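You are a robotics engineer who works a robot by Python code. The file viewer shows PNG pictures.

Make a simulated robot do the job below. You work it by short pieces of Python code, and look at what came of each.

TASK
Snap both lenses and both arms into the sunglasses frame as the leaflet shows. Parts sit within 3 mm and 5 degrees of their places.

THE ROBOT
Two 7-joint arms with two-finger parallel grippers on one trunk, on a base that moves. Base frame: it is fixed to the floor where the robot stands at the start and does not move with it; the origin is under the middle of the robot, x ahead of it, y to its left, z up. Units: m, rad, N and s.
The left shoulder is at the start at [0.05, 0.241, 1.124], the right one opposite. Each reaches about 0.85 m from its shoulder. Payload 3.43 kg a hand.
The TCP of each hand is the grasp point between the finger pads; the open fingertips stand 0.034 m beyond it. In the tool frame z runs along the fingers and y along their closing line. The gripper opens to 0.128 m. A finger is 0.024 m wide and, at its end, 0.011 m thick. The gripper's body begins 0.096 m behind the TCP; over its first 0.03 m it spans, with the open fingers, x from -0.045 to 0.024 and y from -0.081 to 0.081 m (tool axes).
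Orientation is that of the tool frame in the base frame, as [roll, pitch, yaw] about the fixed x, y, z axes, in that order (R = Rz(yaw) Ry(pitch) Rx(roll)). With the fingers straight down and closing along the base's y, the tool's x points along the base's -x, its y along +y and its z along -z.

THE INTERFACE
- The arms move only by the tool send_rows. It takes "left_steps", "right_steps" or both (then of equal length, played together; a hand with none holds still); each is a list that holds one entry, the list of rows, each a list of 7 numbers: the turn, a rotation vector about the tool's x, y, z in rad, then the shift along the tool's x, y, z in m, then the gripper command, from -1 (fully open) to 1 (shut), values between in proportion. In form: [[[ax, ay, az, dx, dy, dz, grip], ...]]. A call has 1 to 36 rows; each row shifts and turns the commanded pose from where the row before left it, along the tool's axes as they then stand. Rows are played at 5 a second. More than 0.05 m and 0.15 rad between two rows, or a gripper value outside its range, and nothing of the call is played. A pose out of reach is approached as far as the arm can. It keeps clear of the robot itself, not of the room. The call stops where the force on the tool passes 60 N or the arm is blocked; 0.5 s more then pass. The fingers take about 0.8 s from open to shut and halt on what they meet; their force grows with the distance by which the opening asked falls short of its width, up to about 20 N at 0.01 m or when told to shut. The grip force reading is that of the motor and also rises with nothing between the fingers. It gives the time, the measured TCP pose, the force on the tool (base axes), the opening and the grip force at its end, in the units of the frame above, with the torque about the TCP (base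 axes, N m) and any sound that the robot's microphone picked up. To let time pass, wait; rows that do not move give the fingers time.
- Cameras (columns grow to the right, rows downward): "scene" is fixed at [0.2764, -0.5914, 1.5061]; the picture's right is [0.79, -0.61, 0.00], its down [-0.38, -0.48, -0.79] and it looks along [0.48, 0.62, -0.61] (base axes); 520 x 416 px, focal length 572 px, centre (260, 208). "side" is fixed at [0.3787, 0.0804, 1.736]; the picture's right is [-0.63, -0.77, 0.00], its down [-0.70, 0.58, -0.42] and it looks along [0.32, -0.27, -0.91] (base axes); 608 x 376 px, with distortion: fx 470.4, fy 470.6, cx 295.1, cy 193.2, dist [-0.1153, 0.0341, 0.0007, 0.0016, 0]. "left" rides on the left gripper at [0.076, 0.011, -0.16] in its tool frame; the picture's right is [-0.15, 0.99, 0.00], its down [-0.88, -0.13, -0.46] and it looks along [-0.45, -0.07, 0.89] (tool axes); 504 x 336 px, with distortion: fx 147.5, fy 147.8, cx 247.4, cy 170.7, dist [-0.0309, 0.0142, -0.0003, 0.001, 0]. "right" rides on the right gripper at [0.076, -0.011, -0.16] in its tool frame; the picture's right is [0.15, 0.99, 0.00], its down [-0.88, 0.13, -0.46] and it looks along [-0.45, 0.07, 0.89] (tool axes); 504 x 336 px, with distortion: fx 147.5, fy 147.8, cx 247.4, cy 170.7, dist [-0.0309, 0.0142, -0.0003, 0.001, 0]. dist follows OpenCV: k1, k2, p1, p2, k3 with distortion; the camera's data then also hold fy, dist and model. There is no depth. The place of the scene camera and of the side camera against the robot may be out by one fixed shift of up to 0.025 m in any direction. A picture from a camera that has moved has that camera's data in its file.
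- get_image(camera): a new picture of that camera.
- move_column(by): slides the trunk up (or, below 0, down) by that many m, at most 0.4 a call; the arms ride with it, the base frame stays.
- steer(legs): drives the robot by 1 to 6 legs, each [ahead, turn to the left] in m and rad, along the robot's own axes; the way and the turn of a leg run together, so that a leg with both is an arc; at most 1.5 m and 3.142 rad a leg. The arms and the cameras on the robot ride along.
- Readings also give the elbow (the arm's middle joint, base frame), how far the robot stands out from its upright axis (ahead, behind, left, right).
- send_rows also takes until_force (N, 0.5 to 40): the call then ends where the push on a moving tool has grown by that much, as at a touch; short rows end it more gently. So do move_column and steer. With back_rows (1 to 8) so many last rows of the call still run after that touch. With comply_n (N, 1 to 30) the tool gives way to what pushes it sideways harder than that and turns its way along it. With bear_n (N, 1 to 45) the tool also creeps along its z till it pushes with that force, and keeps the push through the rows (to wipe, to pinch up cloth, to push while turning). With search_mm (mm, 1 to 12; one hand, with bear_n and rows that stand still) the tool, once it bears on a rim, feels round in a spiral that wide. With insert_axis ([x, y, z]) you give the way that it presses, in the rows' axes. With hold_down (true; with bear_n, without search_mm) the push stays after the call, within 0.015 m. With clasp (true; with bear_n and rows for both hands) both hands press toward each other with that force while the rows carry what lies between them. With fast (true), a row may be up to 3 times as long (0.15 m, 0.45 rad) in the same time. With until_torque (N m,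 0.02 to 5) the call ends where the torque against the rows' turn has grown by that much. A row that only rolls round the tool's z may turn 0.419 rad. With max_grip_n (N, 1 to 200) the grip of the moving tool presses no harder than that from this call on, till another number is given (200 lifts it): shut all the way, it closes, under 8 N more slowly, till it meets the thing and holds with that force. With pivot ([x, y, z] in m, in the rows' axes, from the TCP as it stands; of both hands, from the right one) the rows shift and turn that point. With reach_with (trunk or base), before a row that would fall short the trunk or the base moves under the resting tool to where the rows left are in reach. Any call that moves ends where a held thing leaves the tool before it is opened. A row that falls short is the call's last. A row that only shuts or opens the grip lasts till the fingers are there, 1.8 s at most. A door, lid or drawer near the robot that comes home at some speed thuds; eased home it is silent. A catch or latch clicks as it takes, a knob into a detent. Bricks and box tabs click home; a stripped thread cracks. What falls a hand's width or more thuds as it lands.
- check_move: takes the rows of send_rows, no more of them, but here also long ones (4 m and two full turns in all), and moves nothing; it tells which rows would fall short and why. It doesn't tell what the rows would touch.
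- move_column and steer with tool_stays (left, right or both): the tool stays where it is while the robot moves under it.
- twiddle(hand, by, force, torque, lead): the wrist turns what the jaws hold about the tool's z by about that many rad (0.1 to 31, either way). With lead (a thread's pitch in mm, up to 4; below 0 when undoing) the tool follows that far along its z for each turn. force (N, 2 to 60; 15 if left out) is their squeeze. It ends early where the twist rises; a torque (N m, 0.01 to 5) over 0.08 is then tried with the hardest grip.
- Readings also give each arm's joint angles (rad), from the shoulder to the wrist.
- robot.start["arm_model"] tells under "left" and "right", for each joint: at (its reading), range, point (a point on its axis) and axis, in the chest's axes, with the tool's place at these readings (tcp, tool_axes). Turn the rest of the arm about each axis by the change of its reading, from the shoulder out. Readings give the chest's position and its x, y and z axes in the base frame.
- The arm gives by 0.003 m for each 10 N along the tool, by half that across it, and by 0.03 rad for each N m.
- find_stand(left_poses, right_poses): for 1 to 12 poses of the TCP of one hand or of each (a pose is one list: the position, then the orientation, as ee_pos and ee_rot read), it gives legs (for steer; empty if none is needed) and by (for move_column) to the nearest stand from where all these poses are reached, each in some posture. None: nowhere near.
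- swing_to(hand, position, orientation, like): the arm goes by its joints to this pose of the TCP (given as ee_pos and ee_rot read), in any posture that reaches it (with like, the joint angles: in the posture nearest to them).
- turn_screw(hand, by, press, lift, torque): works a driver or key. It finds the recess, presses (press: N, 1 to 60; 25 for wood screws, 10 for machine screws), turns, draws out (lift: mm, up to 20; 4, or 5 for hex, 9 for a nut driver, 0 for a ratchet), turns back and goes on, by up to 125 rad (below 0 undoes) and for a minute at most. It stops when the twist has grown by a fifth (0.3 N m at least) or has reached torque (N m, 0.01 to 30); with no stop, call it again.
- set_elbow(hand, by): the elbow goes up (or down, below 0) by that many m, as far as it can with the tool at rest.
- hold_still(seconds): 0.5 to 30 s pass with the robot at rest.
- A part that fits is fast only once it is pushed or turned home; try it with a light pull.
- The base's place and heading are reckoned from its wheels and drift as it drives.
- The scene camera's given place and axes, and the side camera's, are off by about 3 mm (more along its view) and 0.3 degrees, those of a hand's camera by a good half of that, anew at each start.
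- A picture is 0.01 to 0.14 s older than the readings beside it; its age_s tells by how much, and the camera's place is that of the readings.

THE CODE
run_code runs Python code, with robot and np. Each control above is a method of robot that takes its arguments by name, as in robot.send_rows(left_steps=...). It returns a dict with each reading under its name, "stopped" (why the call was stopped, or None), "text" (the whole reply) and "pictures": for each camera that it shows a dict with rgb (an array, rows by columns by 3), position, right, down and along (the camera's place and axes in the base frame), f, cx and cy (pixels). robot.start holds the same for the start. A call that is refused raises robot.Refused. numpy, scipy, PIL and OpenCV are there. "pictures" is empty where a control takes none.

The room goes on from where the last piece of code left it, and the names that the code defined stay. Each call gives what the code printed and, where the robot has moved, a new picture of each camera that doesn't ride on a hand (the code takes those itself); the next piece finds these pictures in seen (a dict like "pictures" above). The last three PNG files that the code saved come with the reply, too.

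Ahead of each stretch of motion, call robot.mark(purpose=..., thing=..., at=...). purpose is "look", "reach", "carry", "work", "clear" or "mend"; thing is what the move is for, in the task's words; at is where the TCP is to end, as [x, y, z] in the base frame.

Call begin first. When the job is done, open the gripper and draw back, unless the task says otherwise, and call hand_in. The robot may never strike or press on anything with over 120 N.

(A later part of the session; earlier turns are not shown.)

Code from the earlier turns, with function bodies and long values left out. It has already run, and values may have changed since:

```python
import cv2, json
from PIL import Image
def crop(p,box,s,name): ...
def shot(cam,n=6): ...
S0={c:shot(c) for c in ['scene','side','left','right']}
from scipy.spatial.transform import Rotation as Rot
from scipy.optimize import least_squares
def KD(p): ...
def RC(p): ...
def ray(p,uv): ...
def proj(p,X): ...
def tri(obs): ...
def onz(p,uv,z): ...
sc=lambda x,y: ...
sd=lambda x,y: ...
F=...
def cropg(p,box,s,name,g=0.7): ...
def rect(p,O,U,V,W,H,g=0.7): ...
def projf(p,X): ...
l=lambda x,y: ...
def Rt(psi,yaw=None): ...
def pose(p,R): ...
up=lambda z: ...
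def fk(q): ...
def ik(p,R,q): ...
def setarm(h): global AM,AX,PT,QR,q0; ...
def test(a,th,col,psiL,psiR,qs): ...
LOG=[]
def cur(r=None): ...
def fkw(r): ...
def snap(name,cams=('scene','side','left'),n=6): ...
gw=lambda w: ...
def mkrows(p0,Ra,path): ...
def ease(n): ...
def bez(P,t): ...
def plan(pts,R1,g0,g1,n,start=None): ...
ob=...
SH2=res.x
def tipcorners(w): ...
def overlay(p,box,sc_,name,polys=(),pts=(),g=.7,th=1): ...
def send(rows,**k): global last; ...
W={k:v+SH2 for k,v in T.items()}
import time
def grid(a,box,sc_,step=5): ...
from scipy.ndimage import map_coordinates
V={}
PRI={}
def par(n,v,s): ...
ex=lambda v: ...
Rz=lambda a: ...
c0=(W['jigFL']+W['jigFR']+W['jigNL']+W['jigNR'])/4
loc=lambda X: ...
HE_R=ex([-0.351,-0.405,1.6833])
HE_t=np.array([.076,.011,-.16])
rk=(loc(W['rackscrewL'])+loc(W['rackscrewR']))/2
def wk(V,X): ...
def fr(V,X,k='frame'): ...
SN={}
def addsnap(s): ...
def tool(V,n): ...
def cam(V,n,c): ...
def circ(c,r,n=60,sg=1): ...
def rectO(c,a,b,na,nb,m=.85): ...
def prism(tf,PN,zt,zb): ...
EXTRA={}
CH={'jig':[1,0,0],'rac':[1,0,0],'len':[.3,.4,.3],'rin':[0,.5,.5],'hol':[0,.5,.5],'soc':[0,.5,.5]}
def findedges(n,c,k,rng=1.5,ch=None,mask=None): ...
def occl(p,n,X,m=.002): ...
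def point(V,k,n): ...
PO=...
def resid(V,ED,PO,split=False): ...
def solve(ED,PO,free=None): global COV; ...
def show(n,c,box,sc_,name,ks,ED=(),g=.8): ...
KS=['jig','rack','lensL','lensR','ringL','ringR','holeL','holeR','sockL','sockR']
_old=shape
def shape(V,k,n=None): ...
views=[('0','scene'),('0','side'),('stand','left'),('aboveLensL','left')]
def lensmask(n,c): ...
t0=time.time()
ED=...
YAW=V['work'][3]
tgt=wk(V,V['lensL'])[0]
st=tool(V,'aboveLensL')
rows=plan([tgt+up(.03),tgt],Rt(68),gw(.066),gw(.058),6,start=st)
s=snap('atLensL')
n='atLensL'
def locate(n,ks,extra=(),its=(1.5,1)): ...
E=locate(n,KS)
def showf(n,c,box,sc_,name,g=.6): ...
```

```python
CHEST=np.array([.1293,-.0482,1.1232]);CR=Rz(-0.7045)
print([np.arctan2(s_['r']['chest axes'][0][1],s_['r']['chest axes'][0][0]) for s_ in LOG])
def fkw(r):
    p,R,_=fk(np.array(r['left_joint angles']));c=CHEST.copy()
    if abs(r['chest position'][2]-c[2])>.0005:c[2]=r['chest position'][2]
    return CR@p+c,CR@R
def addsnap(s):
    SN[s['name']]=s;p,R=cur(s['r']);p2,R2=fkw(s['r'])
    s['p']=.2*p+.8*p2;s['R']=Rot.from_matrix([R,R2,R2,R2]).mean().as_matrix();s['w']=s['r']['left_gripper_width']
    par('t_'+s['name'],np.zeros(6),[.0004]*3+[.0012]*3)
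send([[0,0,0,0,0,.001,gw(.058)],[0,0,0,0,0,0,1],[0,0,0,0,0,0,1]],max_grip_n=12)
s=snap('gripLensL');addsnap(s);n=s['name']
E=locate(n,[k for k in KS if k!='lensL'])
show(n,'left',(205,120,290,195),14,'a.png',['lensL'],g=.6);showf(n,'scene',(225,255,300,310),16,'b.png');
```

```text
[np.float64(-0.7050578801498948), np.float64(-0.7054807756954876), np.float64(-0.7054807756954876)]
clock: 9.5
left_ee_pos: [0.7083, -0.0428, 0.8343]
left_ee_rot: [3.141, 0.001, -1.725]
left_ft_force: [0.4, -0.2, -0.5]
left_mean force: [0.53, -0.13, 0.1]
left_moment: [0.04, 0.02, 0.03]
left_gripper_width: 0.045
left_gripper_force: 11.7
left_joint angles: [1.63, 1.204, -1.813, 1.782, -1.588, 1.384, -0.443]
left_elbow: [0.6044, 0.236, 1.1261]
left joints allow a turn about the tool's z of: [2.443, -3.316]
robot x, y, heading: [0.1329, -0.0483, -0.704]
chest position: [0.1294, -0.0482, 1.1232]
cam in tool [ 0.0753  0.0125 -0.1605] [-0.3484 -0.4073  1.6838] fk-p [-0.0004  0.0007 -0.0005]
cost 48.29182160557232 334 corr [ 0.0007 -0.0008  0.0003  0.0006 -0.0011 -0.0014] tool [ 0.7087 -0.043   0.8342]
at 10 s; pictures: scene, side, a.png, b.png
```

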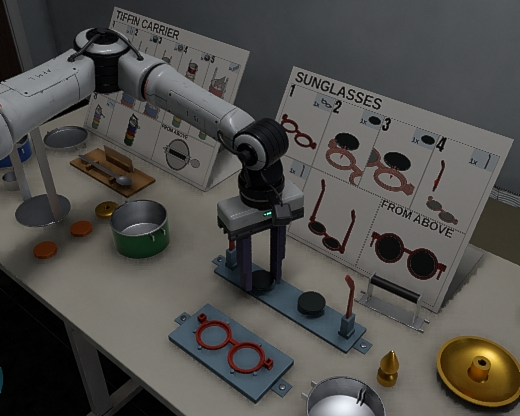

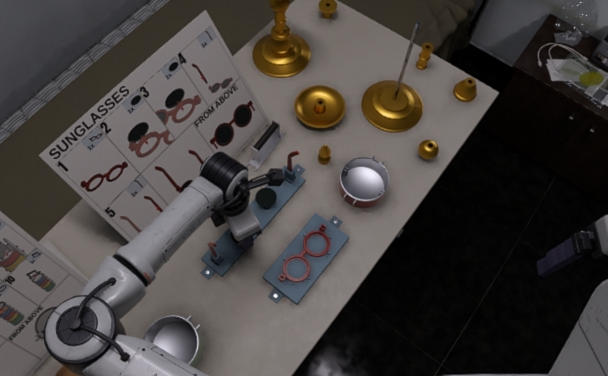

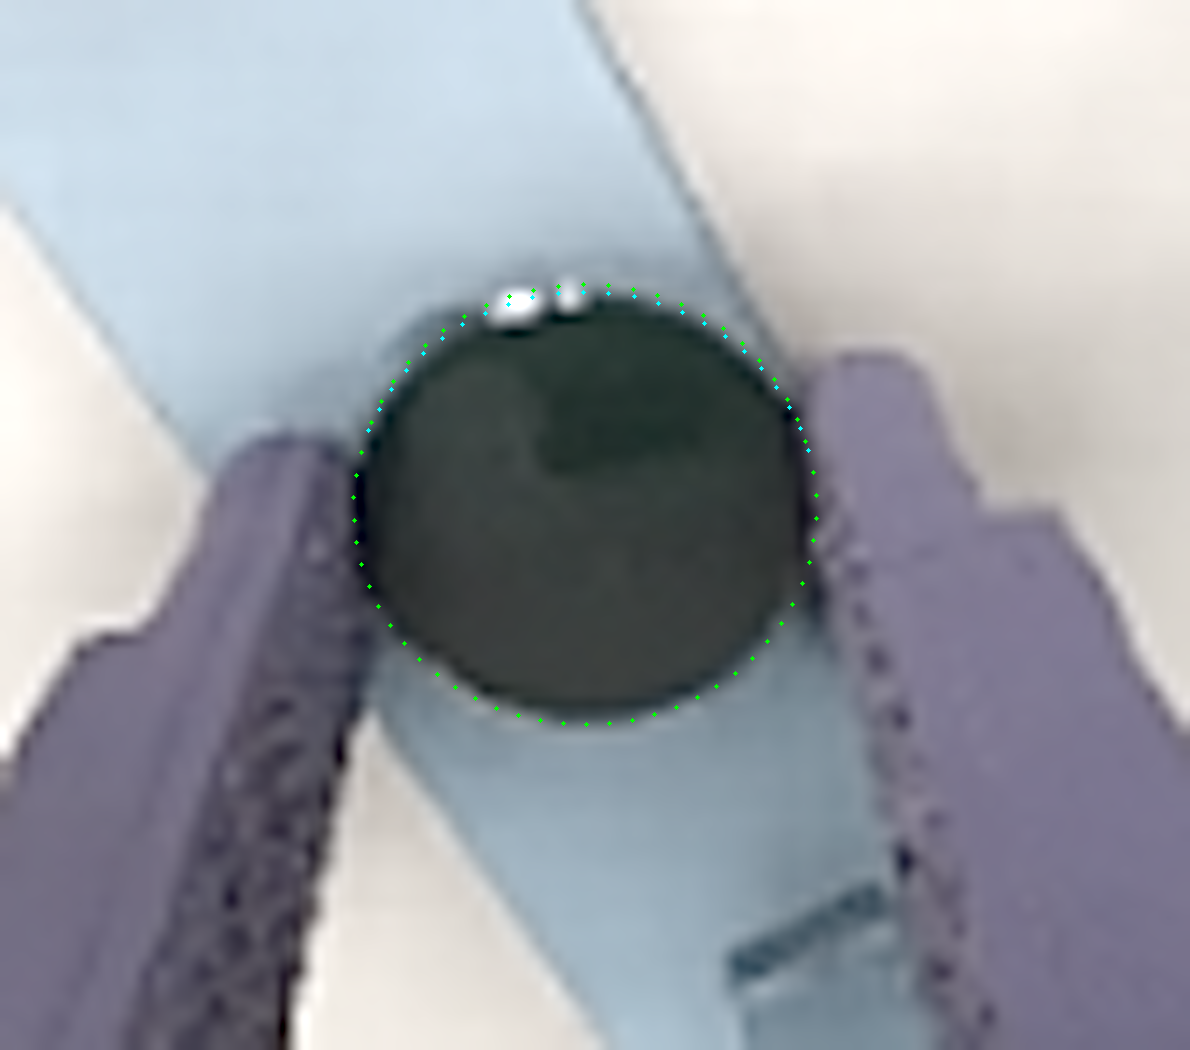

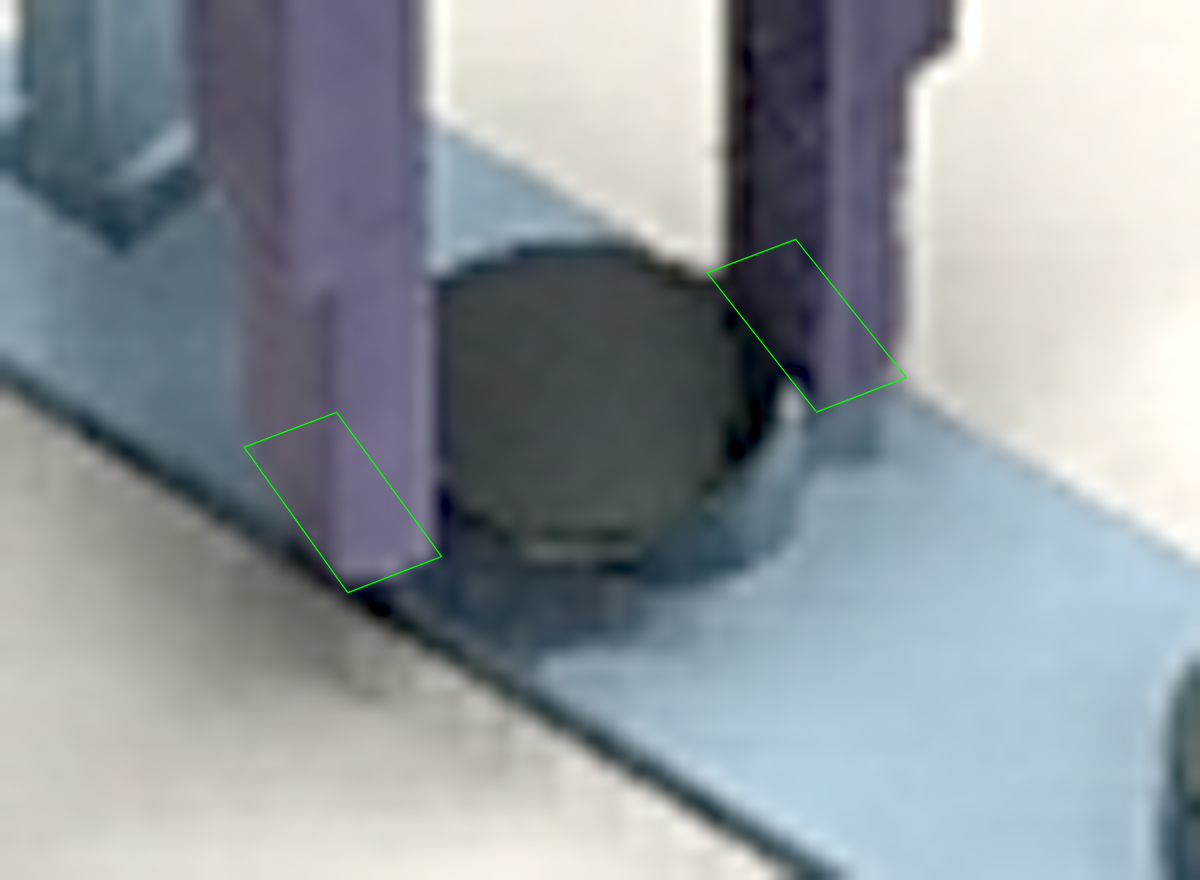

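```python
CR=Rz(-0.7055);CHEST=np.array([.1295,-.0484,1.1232])
st=tool(V,'gripLensL')
off=st[1].T@(wk(V,V['lensL'])[0]-st[0]);print('lens in tool',off)
ringc=lambda sg,k='frame':fr(V,[0,sg*V['ring'][0],.007],k)[0]
tgt=ringc(1)-Rt(68)@[off[0],off[1],.034]+up(.005)
robot.mark(purpose='carry',thing='left lens',at=[float(t) for t in tgt-up(.005)])
send(plan([st[0]+up(.05),tgt+up(.055),tgt],Rt(68),1,1,11,start=st));print(tgt)
s=snap('overRingL');addsnap(s);n=s['name'];s['occ']=[([-.023,-.023,.028],[.023,.023,.034])]
E=locate(n,[k for k in KS if k!='lensL'])
par('held',off,[.002,.002,.0005])
def heldlens(V,n):
    t,R=tool(V,n);h=V['held'];return prism(lambda X:X@R.T+t,circ(h,V['lens'][0]),h[2],h[2]+V['lens'][1])
EXTRA['lenH']=heldlens
show(n,'left',(205,110,290,195),14,'a.png',['lenH','ringL'],g=.6);show(n,'scene',(180,295,255,360),16,'b.png',['lenH','ringL'],g=.6);show(n,'left',(60,0,360,210),5,'c.png',KS,E);
```

```text
lens in tool [0.     0.0001 0.0303]
max row 0.0 0.0236
clock: 12.1
left_ee_pos: [0.5804, -0.0879, 0.8349]
left_ee_rot: [3.141, -0.005, -1.732]
left_ft_force: [-0.4, -0.3, -0.4]
left_moment: [0.03, 0.02, -0.03]
left_gripper_width: 0.045
left_gripper_force: 12.2
left_joint angles: [1.607, 1.11, -1.81, 2.155, -1.67, 1.384, 0.024]
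left_elbow: [0.6148, 0.2062, 1.1278]
left joints allow a turn about the tool's z of: [2.967, -2.967]
robot x, y, heading: [0.1329, -0.0483, -0.704]
chest position: [0.1286, -0.0483, 1.1259]
[ 0.5825 -0.0878  0.8354]
cam in tool [ 0.0752  0.0112 -0.1593] [-0.349  -0.4065  1.6838] fk-p [ 0.0002  0.0003 -0.0002]
cost 74.88948134767077 245 corr [ 0.0004 -0.0001  0.0004 -0.0003 -0.0012  0.0003] tool [ 0.581  -0.0878  0.8352]
at 12 s; pictures: scene, side, a.png, b.png, c.png
```

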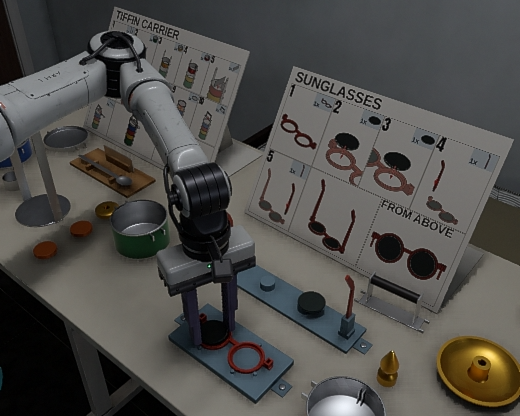

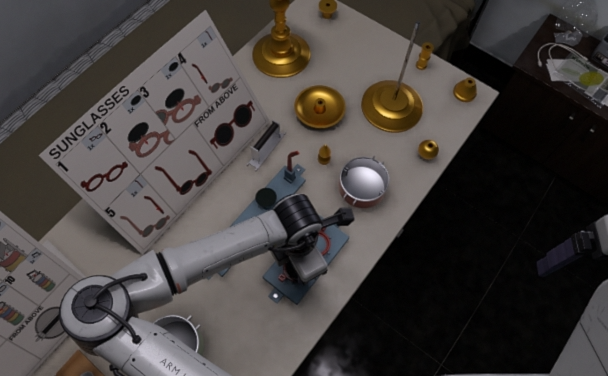

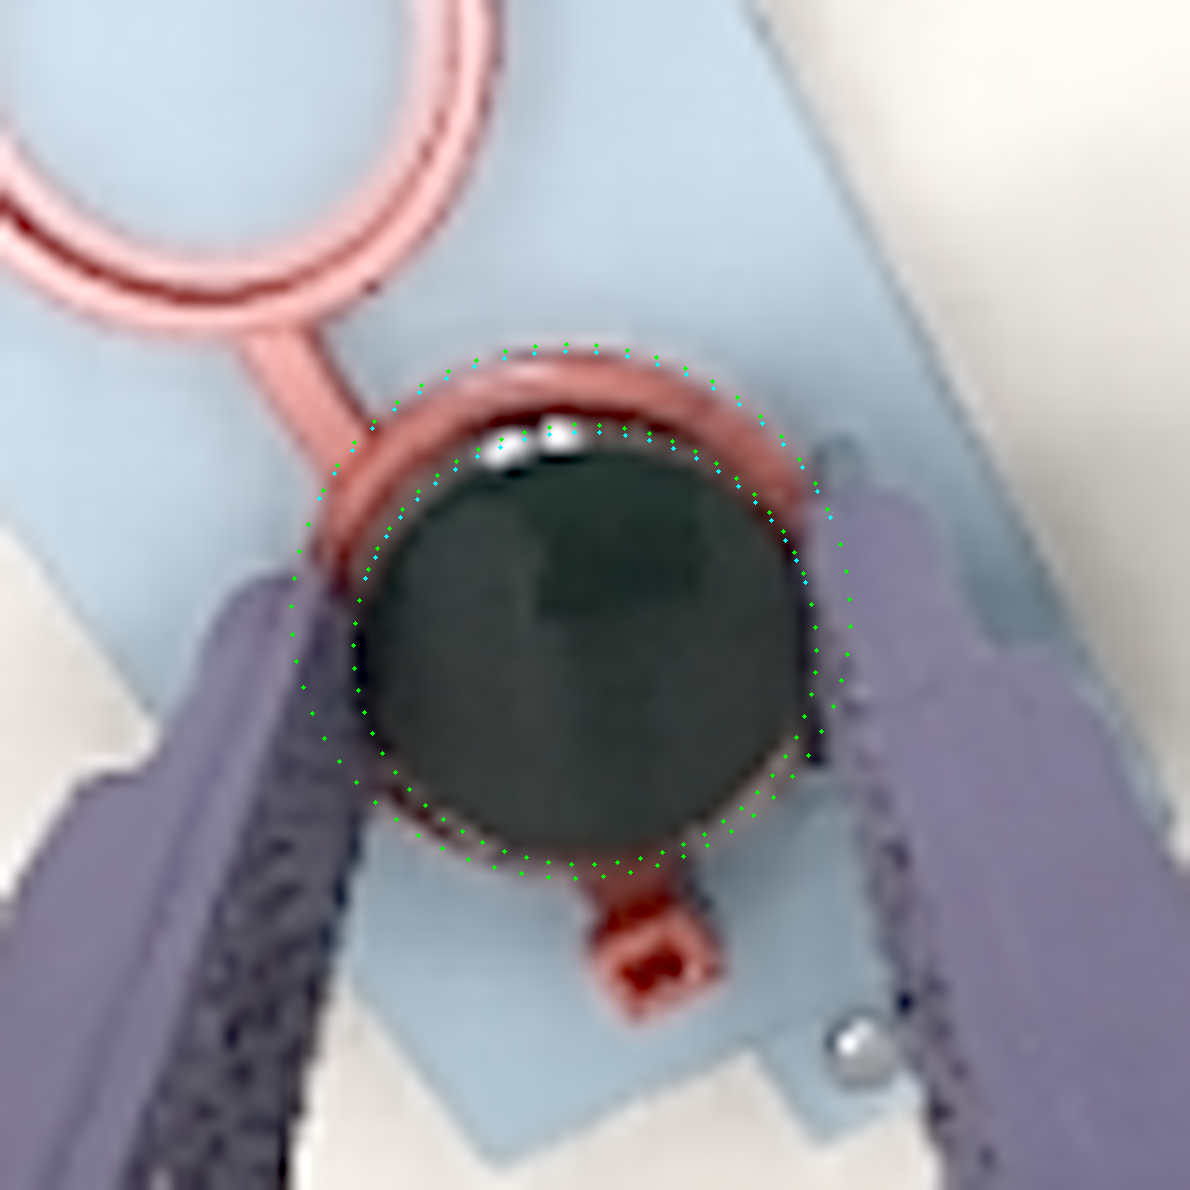

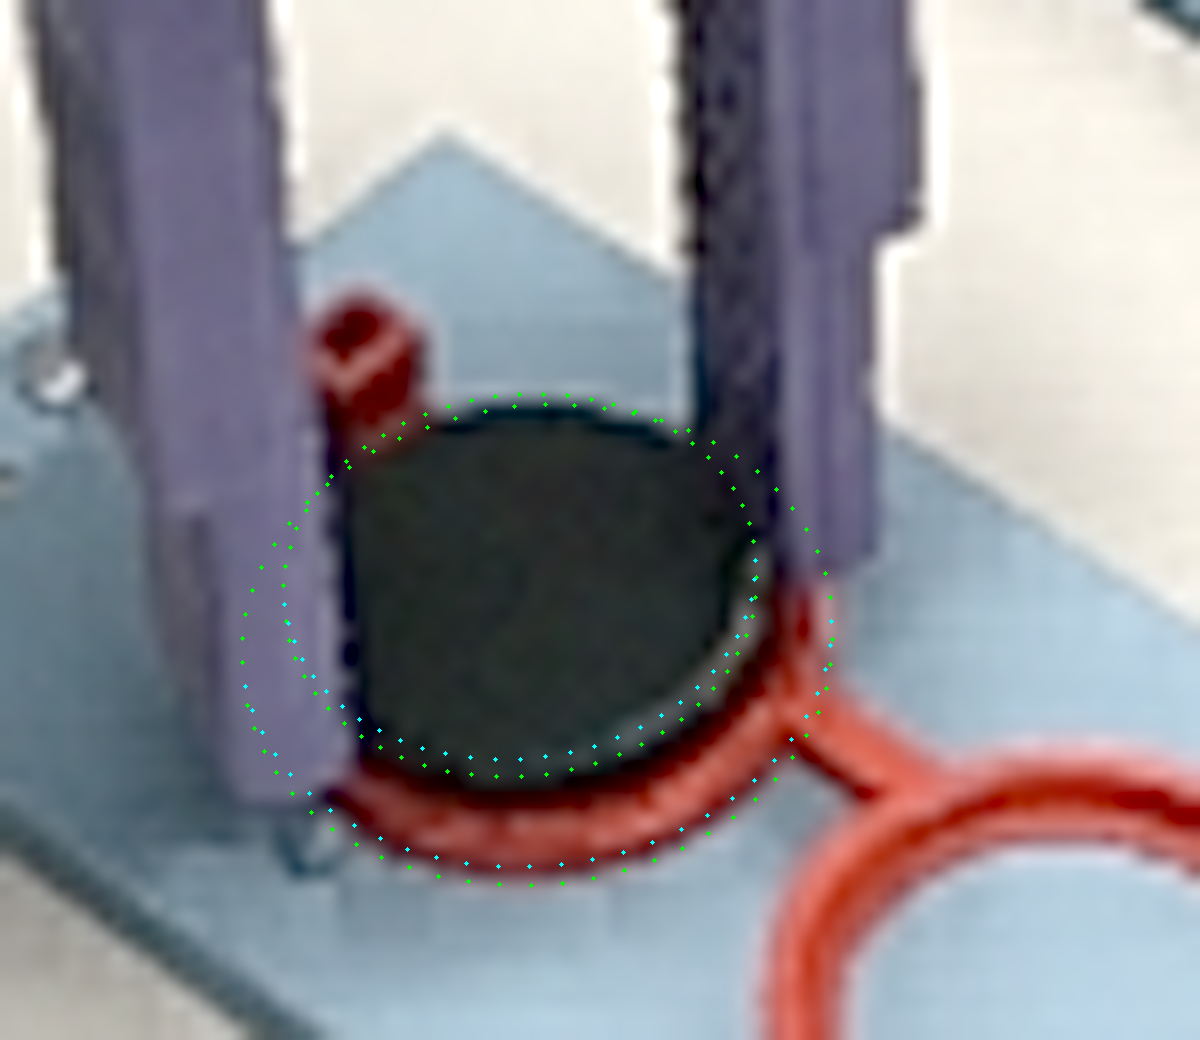

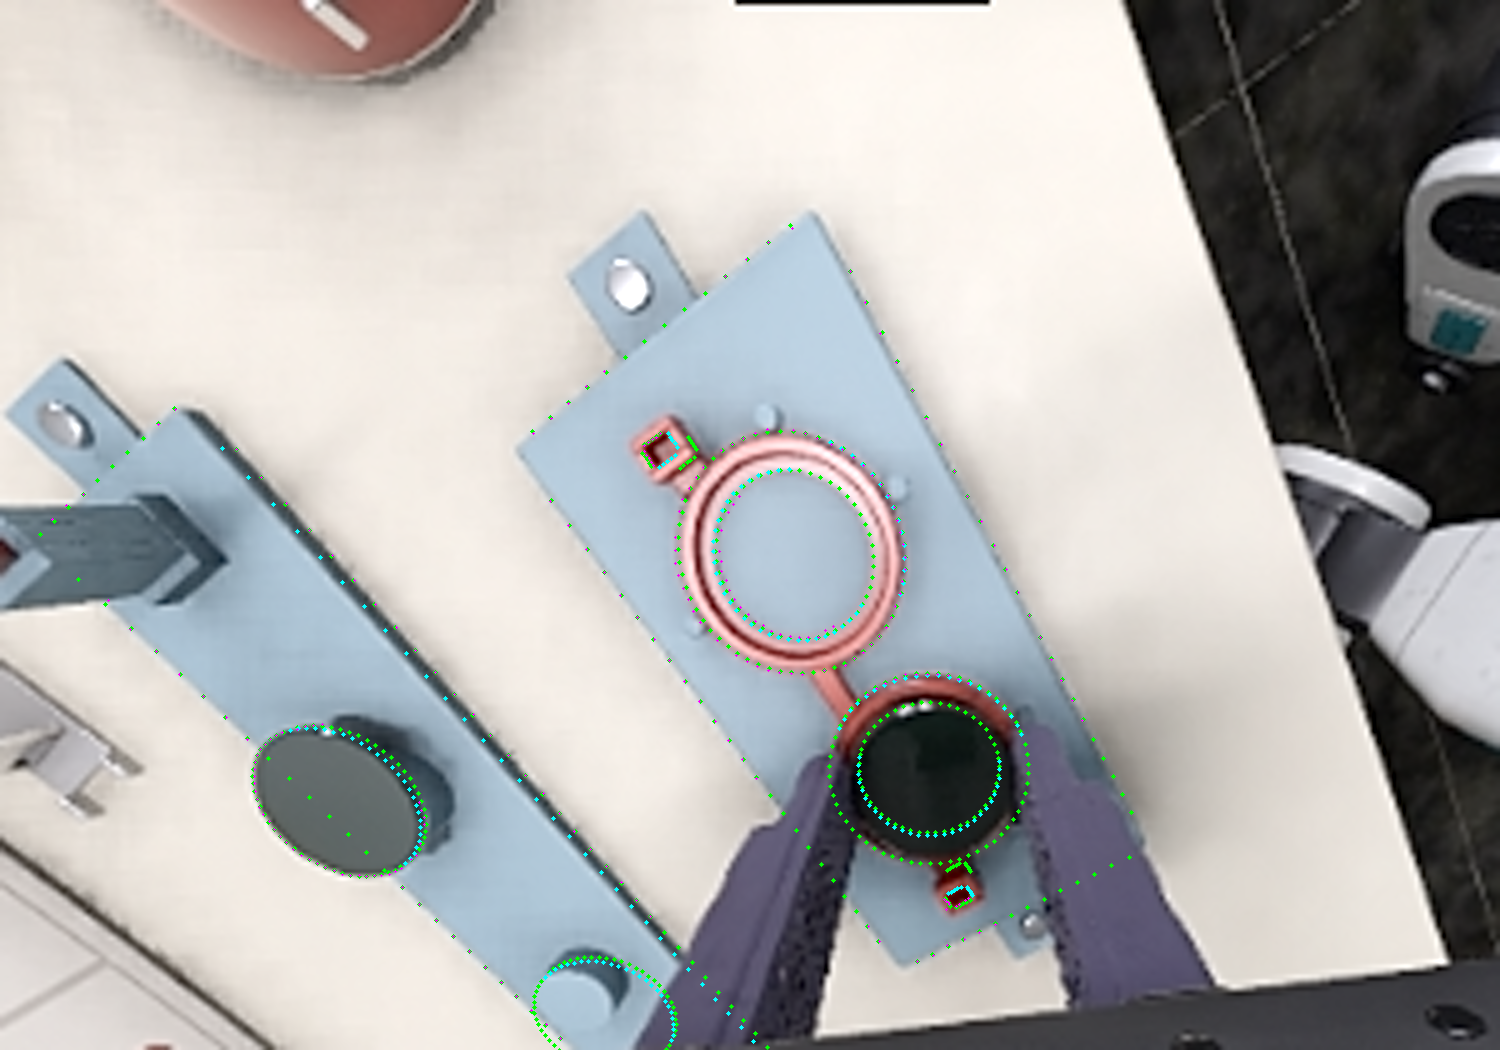

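```python
class Tr(dict):
    def __getitem__(s,k):s.used.add(k);return dict.__getitem__(s,k)
    def get(s,k,d=None):s.used.add(k);return dict.get(s,k,d)
def RC(p): 
    R=np.array([p['right'],p['down'],p['along']])
    if abs(R[0]@R[1])+abs(R[1]@R[2])+abs(R[2]@R[2]-1)<1e-9:return R
    u,s_,vt=np.linalg.svd(R); return u@vt
def solve(ED,PO,free=None,its=5):
    global COV
    free=free or list(V);sg=np.concatenate([PRI[k][1] for k in free]);mu=np.concatenate([PRI[k][0] for k in free]);ix=dict(zip(free,np.cumsum([0]+[len(V[k]) for k in free])))
    blocks=[([e],[]) for e in ED if e['ok'].any()]+[([],[o]) for o in PO]
    for it in range(its):
        rs=[];Js=[]
        for b in blocks:
            U=Tr(V);U.used=set();r0=resid(U,*b);rs.append(r0)
            if it in(0,2):
                J=np.zeros((len(r0),len(sg)))
                for k in U.used&set(free):
                    for j in range(len(V[k])):
                        U2=dict(V);v=V[k].copy();v[j]+=1e-3*sg[ix[k]+j];U2[k]=v;J[:,ix[k]+j]=(resid(U2,*b)-r0)/1e-3
                Js.append(J)
        if Js:JJ=np.vstack(Js)
        r=np.concatenate(rs);x=(np.concatenate([V[k] for k in free])-mu)/sg;dx=x*0
        for _ in range(4):
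            w=1/(1+(r+JJ@dx)**2/2);H=JJ.T@(JJ*w[:,None])+np.eye(len(x));dx=-np.linalg.solve(H,JJ.T@(w*r)+x)
        y=mu+(x+dx)*sg
        for k in free:V[k]=y[ix[k]:ix[k]+len(V[k])]
    sd_=np.sqrt(np.diag(np.linalg.inv(H)))*sg;COV={k:sd_[ix[k]:ix[k]+len(V[k])] for k in free}
    return np.log1p(r*r/2).sum()+x@x/2
def fkw(r):
    p,R,_=fk(np.array(r['left_joint angles']));C=np.array(r['chest axes']).T;u,_,vt=np.linalg.svd(C);C=u@vt
    return C@p+r['chest position'],C@R
for s_ in LOG:
    o=tool(V,s_['name']);addsnap(s_);V['t_'+s_['name']]=np.r_[o[0]-s_['p'],Rot.from_matrix(o[1]@s_['R'].T).as_rotvec()]
views={('0','scene'):KS,('0','side'):KS,('stand','left'):KS,('aboveLensL','left'):KS,('atLensL','left'):KS,('overRingL','left'):[k for k in KS if k!='lensL']}
PO=[o for o in PO if not(isinstance(o[2],str) and o[2][:4]=='sock')]
PO+=[('overRingL','left','jigscrewR',(60+628/5,285/5),.4),('overRingL','left','rackscrewR',(60+63/5,425/5),.4),('overRingL','left','jigscrewL',(205+866/14,110+1052/14),.4),
('atLensL','left','jigscrewL',(140+1020/5,682/5),.4),('atLensL','scene',(-1,-1),(225+778/16,255+243/16),.4),('gripLensL','left',(-1,-1),(205+374/14,120+680/14),.8)]
par('sock',V['sock'],.002)
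t0=time.time()
for rng in[1,1]:
    ED=[findedges(n,c,k,rng,mask=lensmask(n,c) if k[:4]=='lens' else None) for (n,c),ks in views.items() for k in ks]
    print(solve(ED,PO),time.time()-t0)
for k in V:
    if k[:2] not in('p_','b_'):print(k,V[k],COV[k])
for o,r_ in zip(PO,resid(V,[],PO,True)):
    if o[0]!='0':print(o[:3],(r_*o[4]).round(2))
locate('gripLensL',[k for k in KS if k!='lensL'])
st=tool(V,'gripLensL');off=st[1].T@(wk(V,V['lensL'])[0]-st[0]);print('lens in tool',off);par('held',off,[.002,.002,.0005])
n='overRingL';t,R=tool(V,n);print('lens',t+R@off,'ring',ringc(1),'tilt',Rot.from_matrix(R@Rt(68).T).as_rotvec())
show(n,'left',(205,110,290,195),14,'a.png',['lenH','ringL'],g=.6);show(n,'scene',(180,295,255,360),16,'b.png',['lenH','ringL'],g=.6);
```

```text
320.99340207858927 2.6524415016174316
315.61828599993413 5.332976818084717
work [ 0.5895 -0.1202  0.7894  0.2268] [0.0003 0.0003 0.0007 0.002 ]
fix [ 0.0043  0.0011 -0.015   0.0116] [0.0032 0.0033 0.0033 0.0038]
scene [ 0.0013 -0.0015  0.0004  0.0017 -0.0019 -0.0001] [0.0032 0.0032 0.0031 0.0012 0.0012 0.0033]
side [-0.0013  0.0015 -0.0006 -0.0036 -0.0027 -0.0012] [0.0032 0.0032 0.0031 0.0023 0.0025 0.0033]
he [-0.0012  0.0006  0.0019 -0.0002  0.0002 -0.0018] [0.0005 0.0004 0.0007 0.0011 0.0012 0.0019]
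foc [-0.0003 -0.0004  0.0004] [0.0019 0.0019 0.0016]
jig [ 0.0452  0.0903 -0.0084] [0.0001 0.0002 0.0003]
frame [ 0.     -0.0002  0.0001] [0.     0.0001 0.0008]
ring [0.0336 0.0284 0.0058 0.0205 0.0029 0.0031 0.0011] [0.0001 0.0001 0.0002 0.0001 0.0003 0.0003 0.0002]
sock [0.0102 0.068  0.0149 0.0035 0.0024] [0.0001 0.0002 0.0006 0.0002 0.0002]
rack [ 0.1401 -0.0001  0.0302  0.1401 -0.0039] [0.0003 0.0001 0.0001 0.0003 0.0003]
lensL [0.1333 0.0488 0.014 ] [0.0003 0.0002 0.0003]
lensR [ 0.1469 -0.0472] [0.0003 0.0002]
lens [0.0227 0.0011] [0.0001 0.0004]
fing [0.0117 0.0009 0.0339] [0.0002 0.0002 0.0003]
t_stand [-0.0003  0.0001 -0.0001  0.0002  0.0014  0.0003] [0.0004 0.0004 0.0004 0.0011 0.001  0.001 ]
t_aboveLensL [-0.0002  0.0003  0.0001  0.0002  0.0009 -0.0004] [0.0003 0.0003 0.0003 0.001  0.001  0.0007]
t_atLensL [-0.0001 -0.0004 -0.0002  0.0011  0.0007  0.0007] [0.0003 0.0003 0.0003 0.001  0.001  0.0007]
t_gripLensL [0. 0. 0. 0. 0. 0.] [0.0004 0.0004 0.0004 0.0012 0.0012 0.0012]
t_overRingL [ 0.0007 -0.      0.0002 -0.0002 -0.0013 -0.0003] [0.0003 0.0003 0.0003 0.001  0.001  0.0008]
held [0.     0.0001 0.0303] [0.002  0.002  0.0005]
('stand', 'left', 'jigscrewL') [ 0.34 -0.16]
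('stand', 'left', 'jigscrewR') [0.71 0.25]
('stand', 'left', 'rackscrewL') [0.8  0.92]
('stand', 'left', 'tipL') [-0.38  0.25]
('stand', 'left', 'leafBL') [ 0.1  -0.08]
('aboveLensL', 'left', 'rackscrewR') [0.37 0.39]
('aboveLensL', 'left', 'jigscrewL') [0.04 0.04]
('aboveLensL', 'left', (1, -1)) [ 0.18 -0.02]
('aboveLensL', 'left', (-1, -1)) [0.04 0.65]
('aboveLensL', 'left', (1, 1)) [0.06 0.22]
('stand', 'left', (1, -1)) [-0.08 -0.18]
('stand', 'left', (-1, -1)) [-0.26 -0.27]
('stand', 'left', (1, 1)) [0.01 0.08]
('stand', 'left', (-1, 1)) [-0.07  0.45]
('stand', 'scene', (1, 1)) [-0.07  0.  ]
('stand', 'scene', (-1, 1)) [0.04 0.22]
('aboveLensL', 'scene', (-1, -1)) [-0.55  0.09]
('aboveLensL', 'scene', (1, -1)) [-0.14  0.45]
('aboveLensL', 'scene', (1, 1)) [-0.21 -0.22]
('overRingL', 'left', 'jigscrewR') [0.19 0.1 ]
('overRingL', 'left', 'rackscrewR') [-0.17 -0.07]
('overRingL', 'left', 'jigscrewL') [-0.25  0.03]
('atLensL', 'left', 'jigscrewL') [0.13 0.19]
('atLensL', 'scene', (-1, -1)) [-0.57  0.11]
('gripLensL', 'left', (-1, -1)) [ 0.21 -2.62]
cost 31.933811971971892 336 corr [ 0.0003 -0.      0.0003  0.0002 -0.0004 -0.0011] tool [ 0.7084 -0.0427  0.8342]
lens in tool [-0.     -0.      0.0308]
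lens [ 0.5805 -0.0877  0.8041] ring [ 0.582  -0.0877  0.7964] tilt [-0.0051  0.0016 -0.0049]
at 12 s; pictures: a.png, b.png
```

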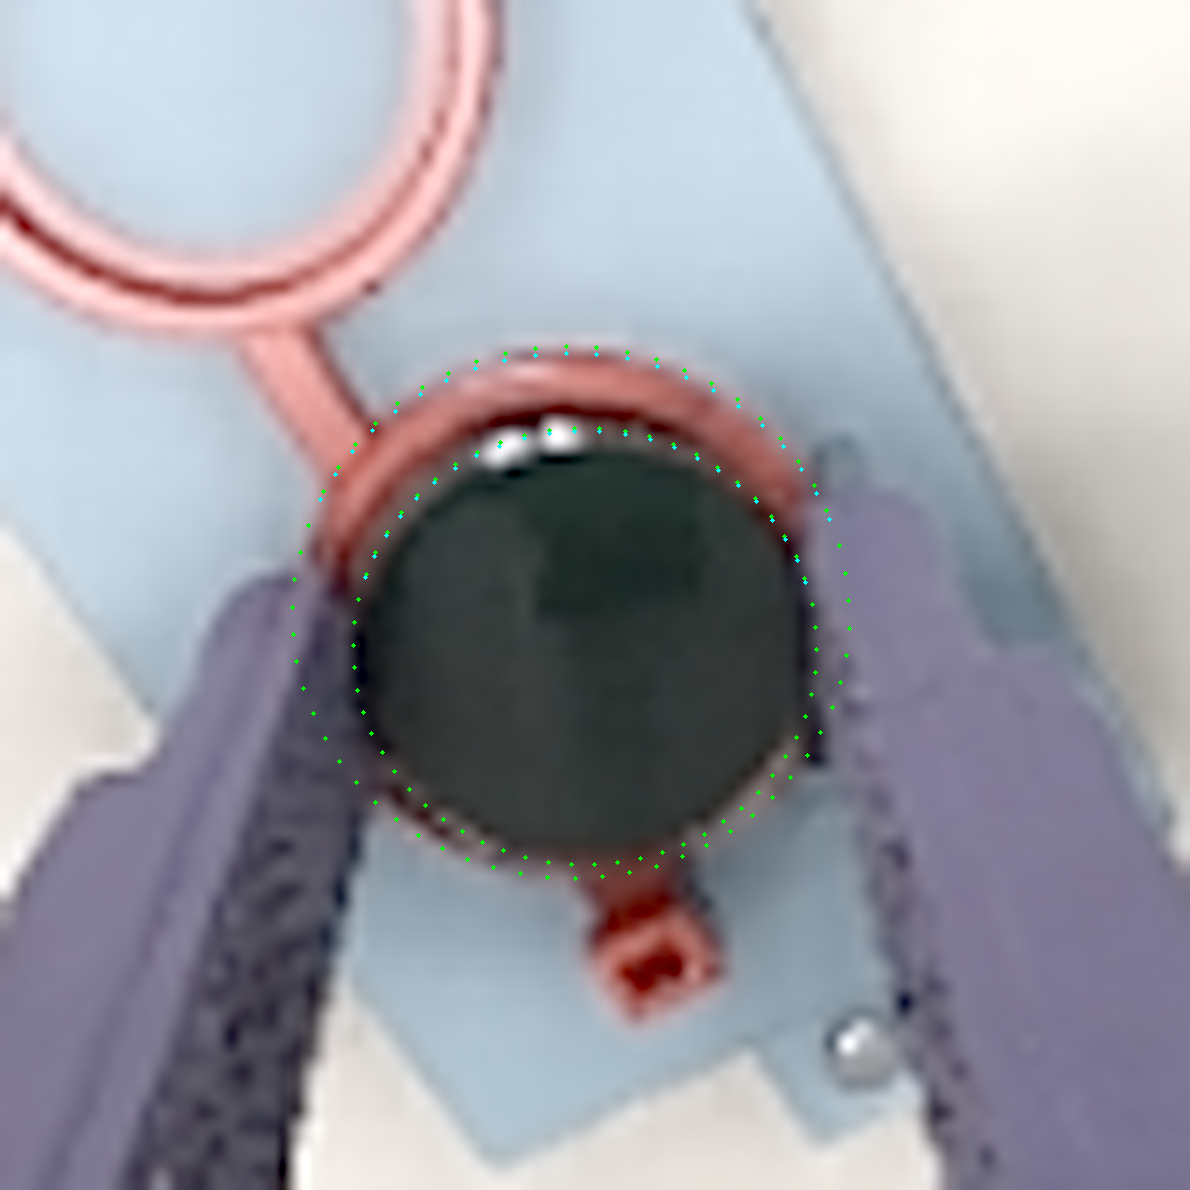

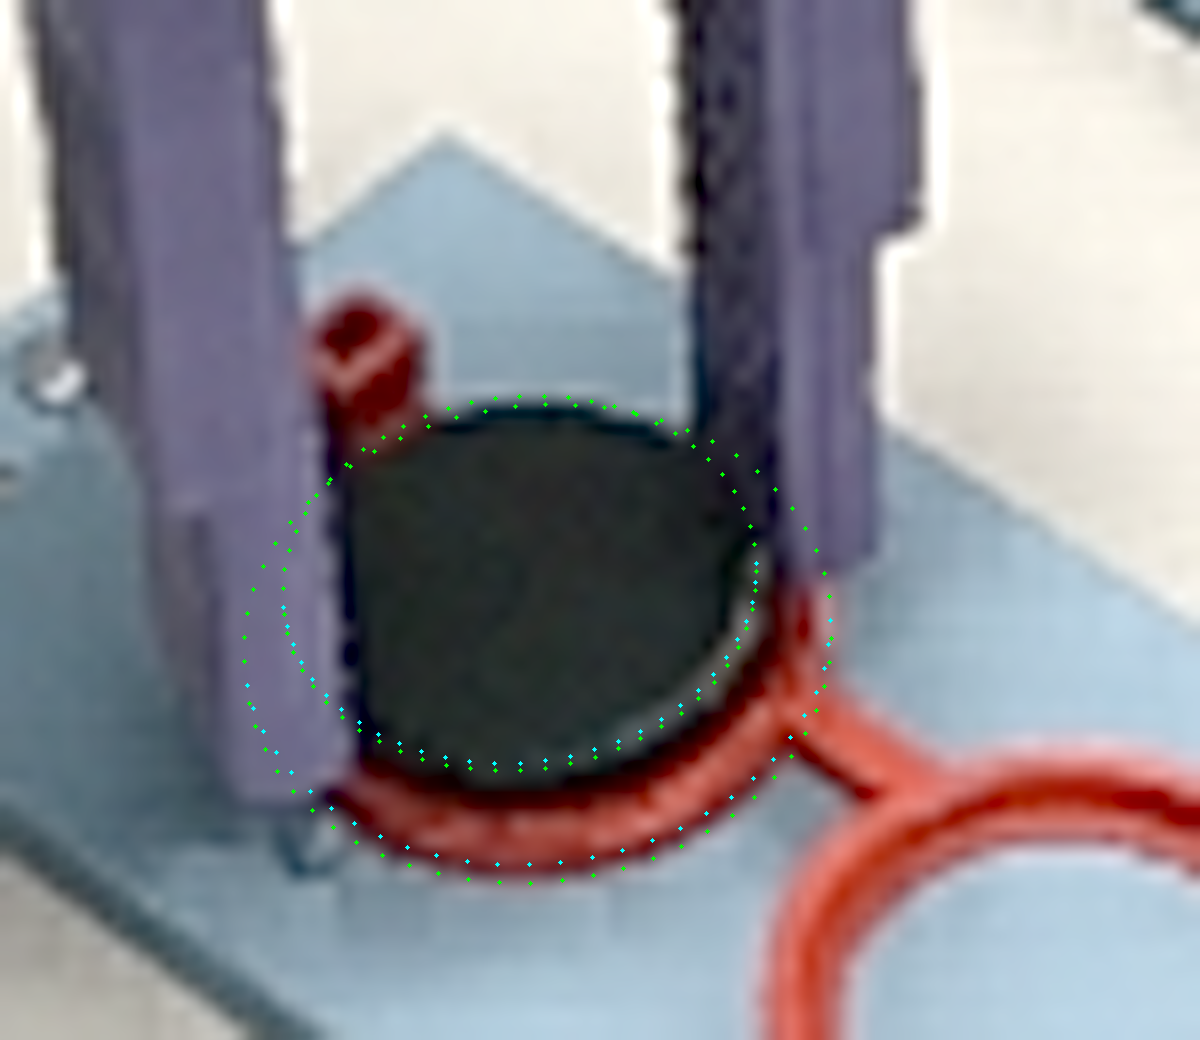

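```python
PO=[o for o in PO if o[0]!='gripLensL']
def wrow(R,d,g,rot=(0,0,0)): return [*map(float,R.T@np.array(rot,float)),*map(float,R.T@np.array(d,float)),float(g)]
t,R=tool(V,'overRingL')
send([wrow(R,[.0014,0,-.002],1)]+[wrow(R,[0,0,-.001],1)]*5,until_force=2.0)
s=snap('onRingL');addsnap(s);n=s['name'];s['occ']=[([-.023,-.023,.028],[.023,.023,.034])]
E=locate(n,[k for k in KS if k!='lensL'])
t,R=tool(V,n);print('lens',t+R@off,'ring',ringc(1))
show(n,'left',(205,110,290,195),12,'a.png',['lenH','ringL'],g=.6);show(n,'scene',(180,295,255,360),14,'b.png',['lenH','ringL'],g=.6);
```

```text
clock: 13.6
left_ee_pos: [0.5838, -0.0869, 0.8324]
left_ee_rot: [-3.14, -0.005, -1.732]
left_ft_force: [-0.4, 0.0, -0.1]
left_moment: [0.01, -0.03, 0.0]
left_gripper_width: 0.045
left_gripper_force: 11.9
left_joint angles: [1.6, 1.11, -1.812, 2.147, -1.677, 1.379, 0.017]
left_elbow: [0.6154, 0.2072, 1.121]
left joints allow a turn about the tool's z of: [2.967, -2.967]
robot x, y, heading: [0.1329, -0.0483, -0.704]
chest position: [0.1285, -0.0482, 1.1258]
stopped in row 5 (left hand): the force on the tool changed by as much as was asked; the commanded pose now lies on the row's line, as far along as the tool got
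cam in tool [ 0.0759  0.0127 -0.1585] [-0.3529 -0.4043  1.682 ] fk-p [-0.0018 -0.0002 -0.0008]
cost 51.719493971443654 235 corr [ 0.0003 -0.0002  0.     -0.0003 -0.0011 -0.0004] tool [ 0.5826 -0.0873  0.8318]
lens [ 0.5827 -0.0874  0.801 ] ring [ 0.582  -0.0877  0.7964]
at 14 s; pictures: scene, side, a.png, b.png
```

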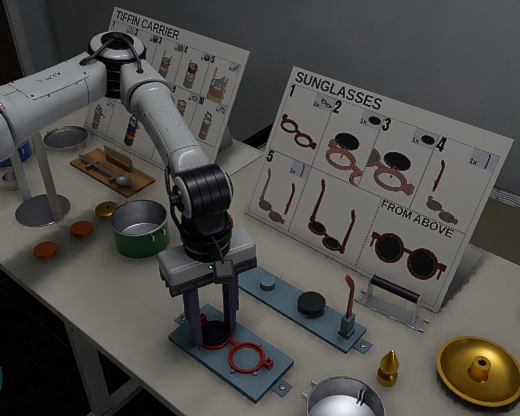

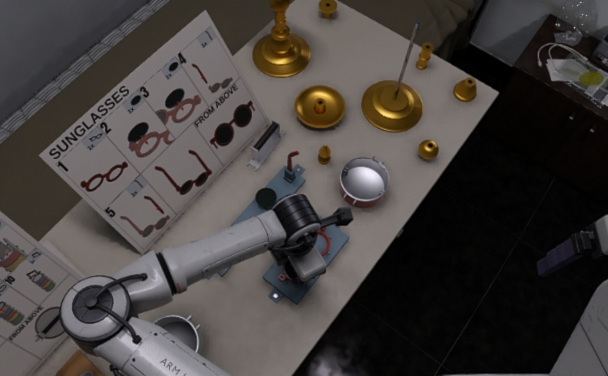

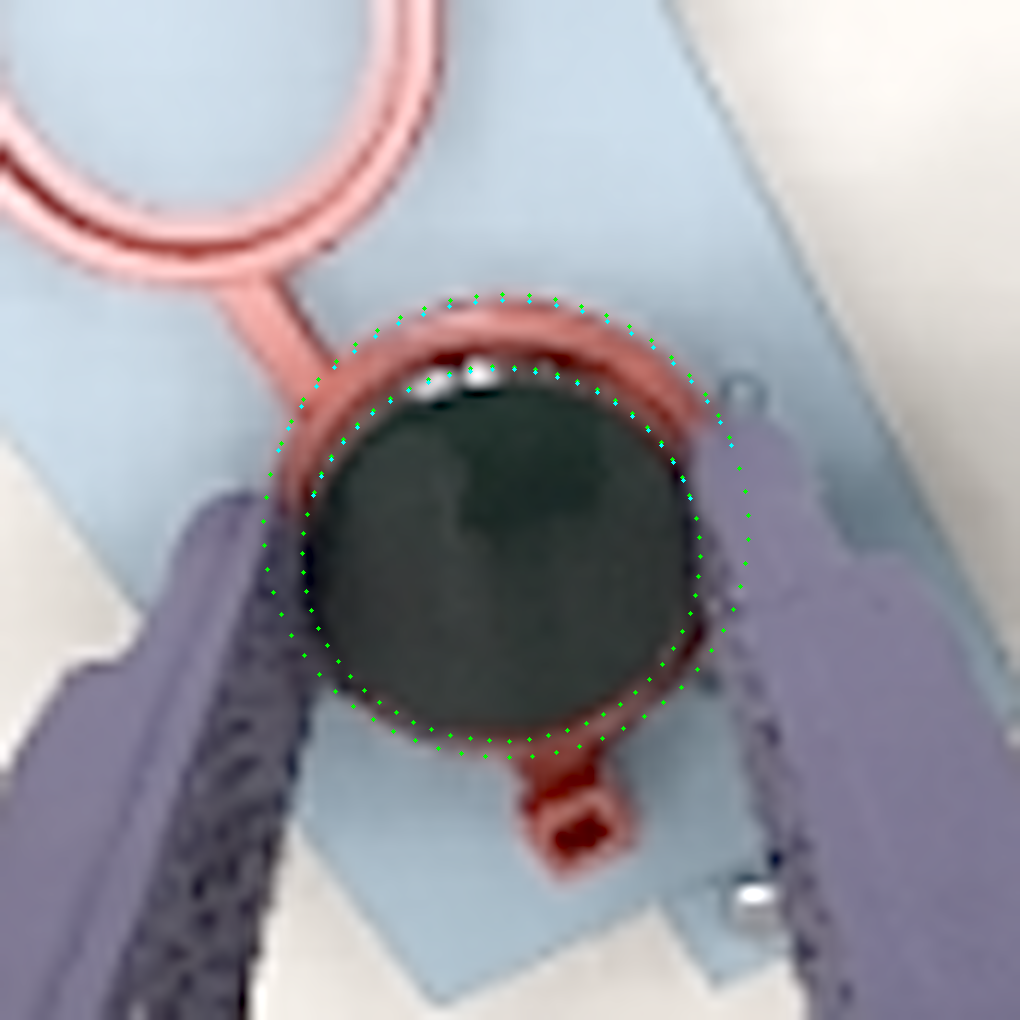

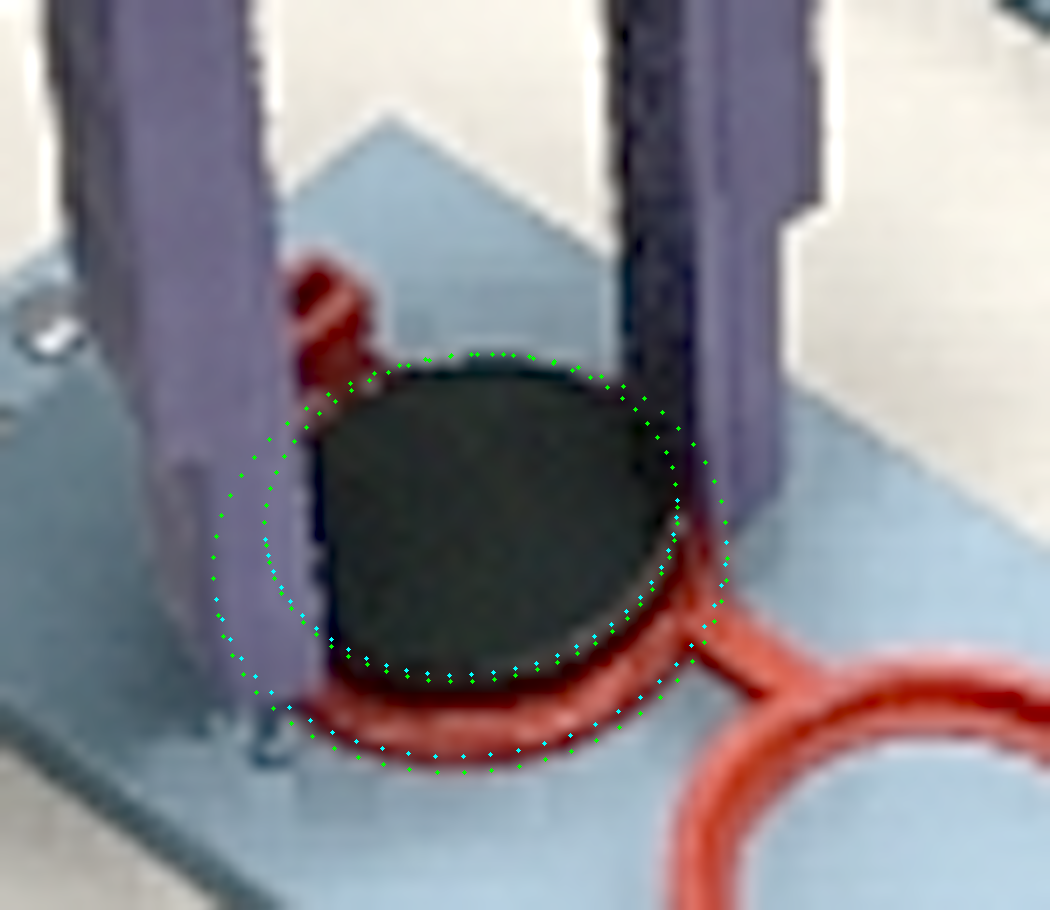

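```python
send([wrow(R,[-.0007,-.0003,0],1)])
s=snap('onRingL2');addsnap(s);n=s['name'];s['occ']=[([-.023,-.023,.028],[.023,.023,.034])]
E=locate(n,[k for k in KS if k!='lensL'])
t,R=tool(V,n);print('lens',t+R@off,'ring',ringc(1))
show(n,'left',(205,110,290,195),12,'a.png',[],g=.6);
```

```text
clock: 13.9
left_ee_pos: [0.5838, -0.0869, 0.8324]
left_ee_rot: [-3.14, -0.005, -1.732]
left_ft_force: [-0.8, -0.7, 0.8]
left_moment: [0.01, -0.01, 0.0]
left_gripper_width: 0.045
left_gripper_force: 10.9
left_joint angles: [1.6, 1.11, -1.812, 2.147, -1.677, 1.379, 0.017]
left_elbow: [0.6154, 0.2072, 1.121]
left joints allow a turn about the tool's z of: [2.967, -2.967]
robot x, y, heading: [0.1329, -0.0483, -0.704]
chest position: [0.1285, -0.0482, 1.1259]
cam in tool [ 0.0759  0.0126 -0.1585] [-0.3528 -0.4041  1.682 ] fk-p [-0.0018 -0.0002 -0.0007]
cost 57.088292705970126 238 corr [ 0.0003 -0.0002 -0.     -0.0003 -0.0007 -0.0002] tool [ 0.5826 -0.0873  0.8318]
lens [ 0.5826 -0.0874  0.801 ] ring [ 0.582  -0.0877  0.7964]
at 14 s; pictures: scene, side, a.png
```

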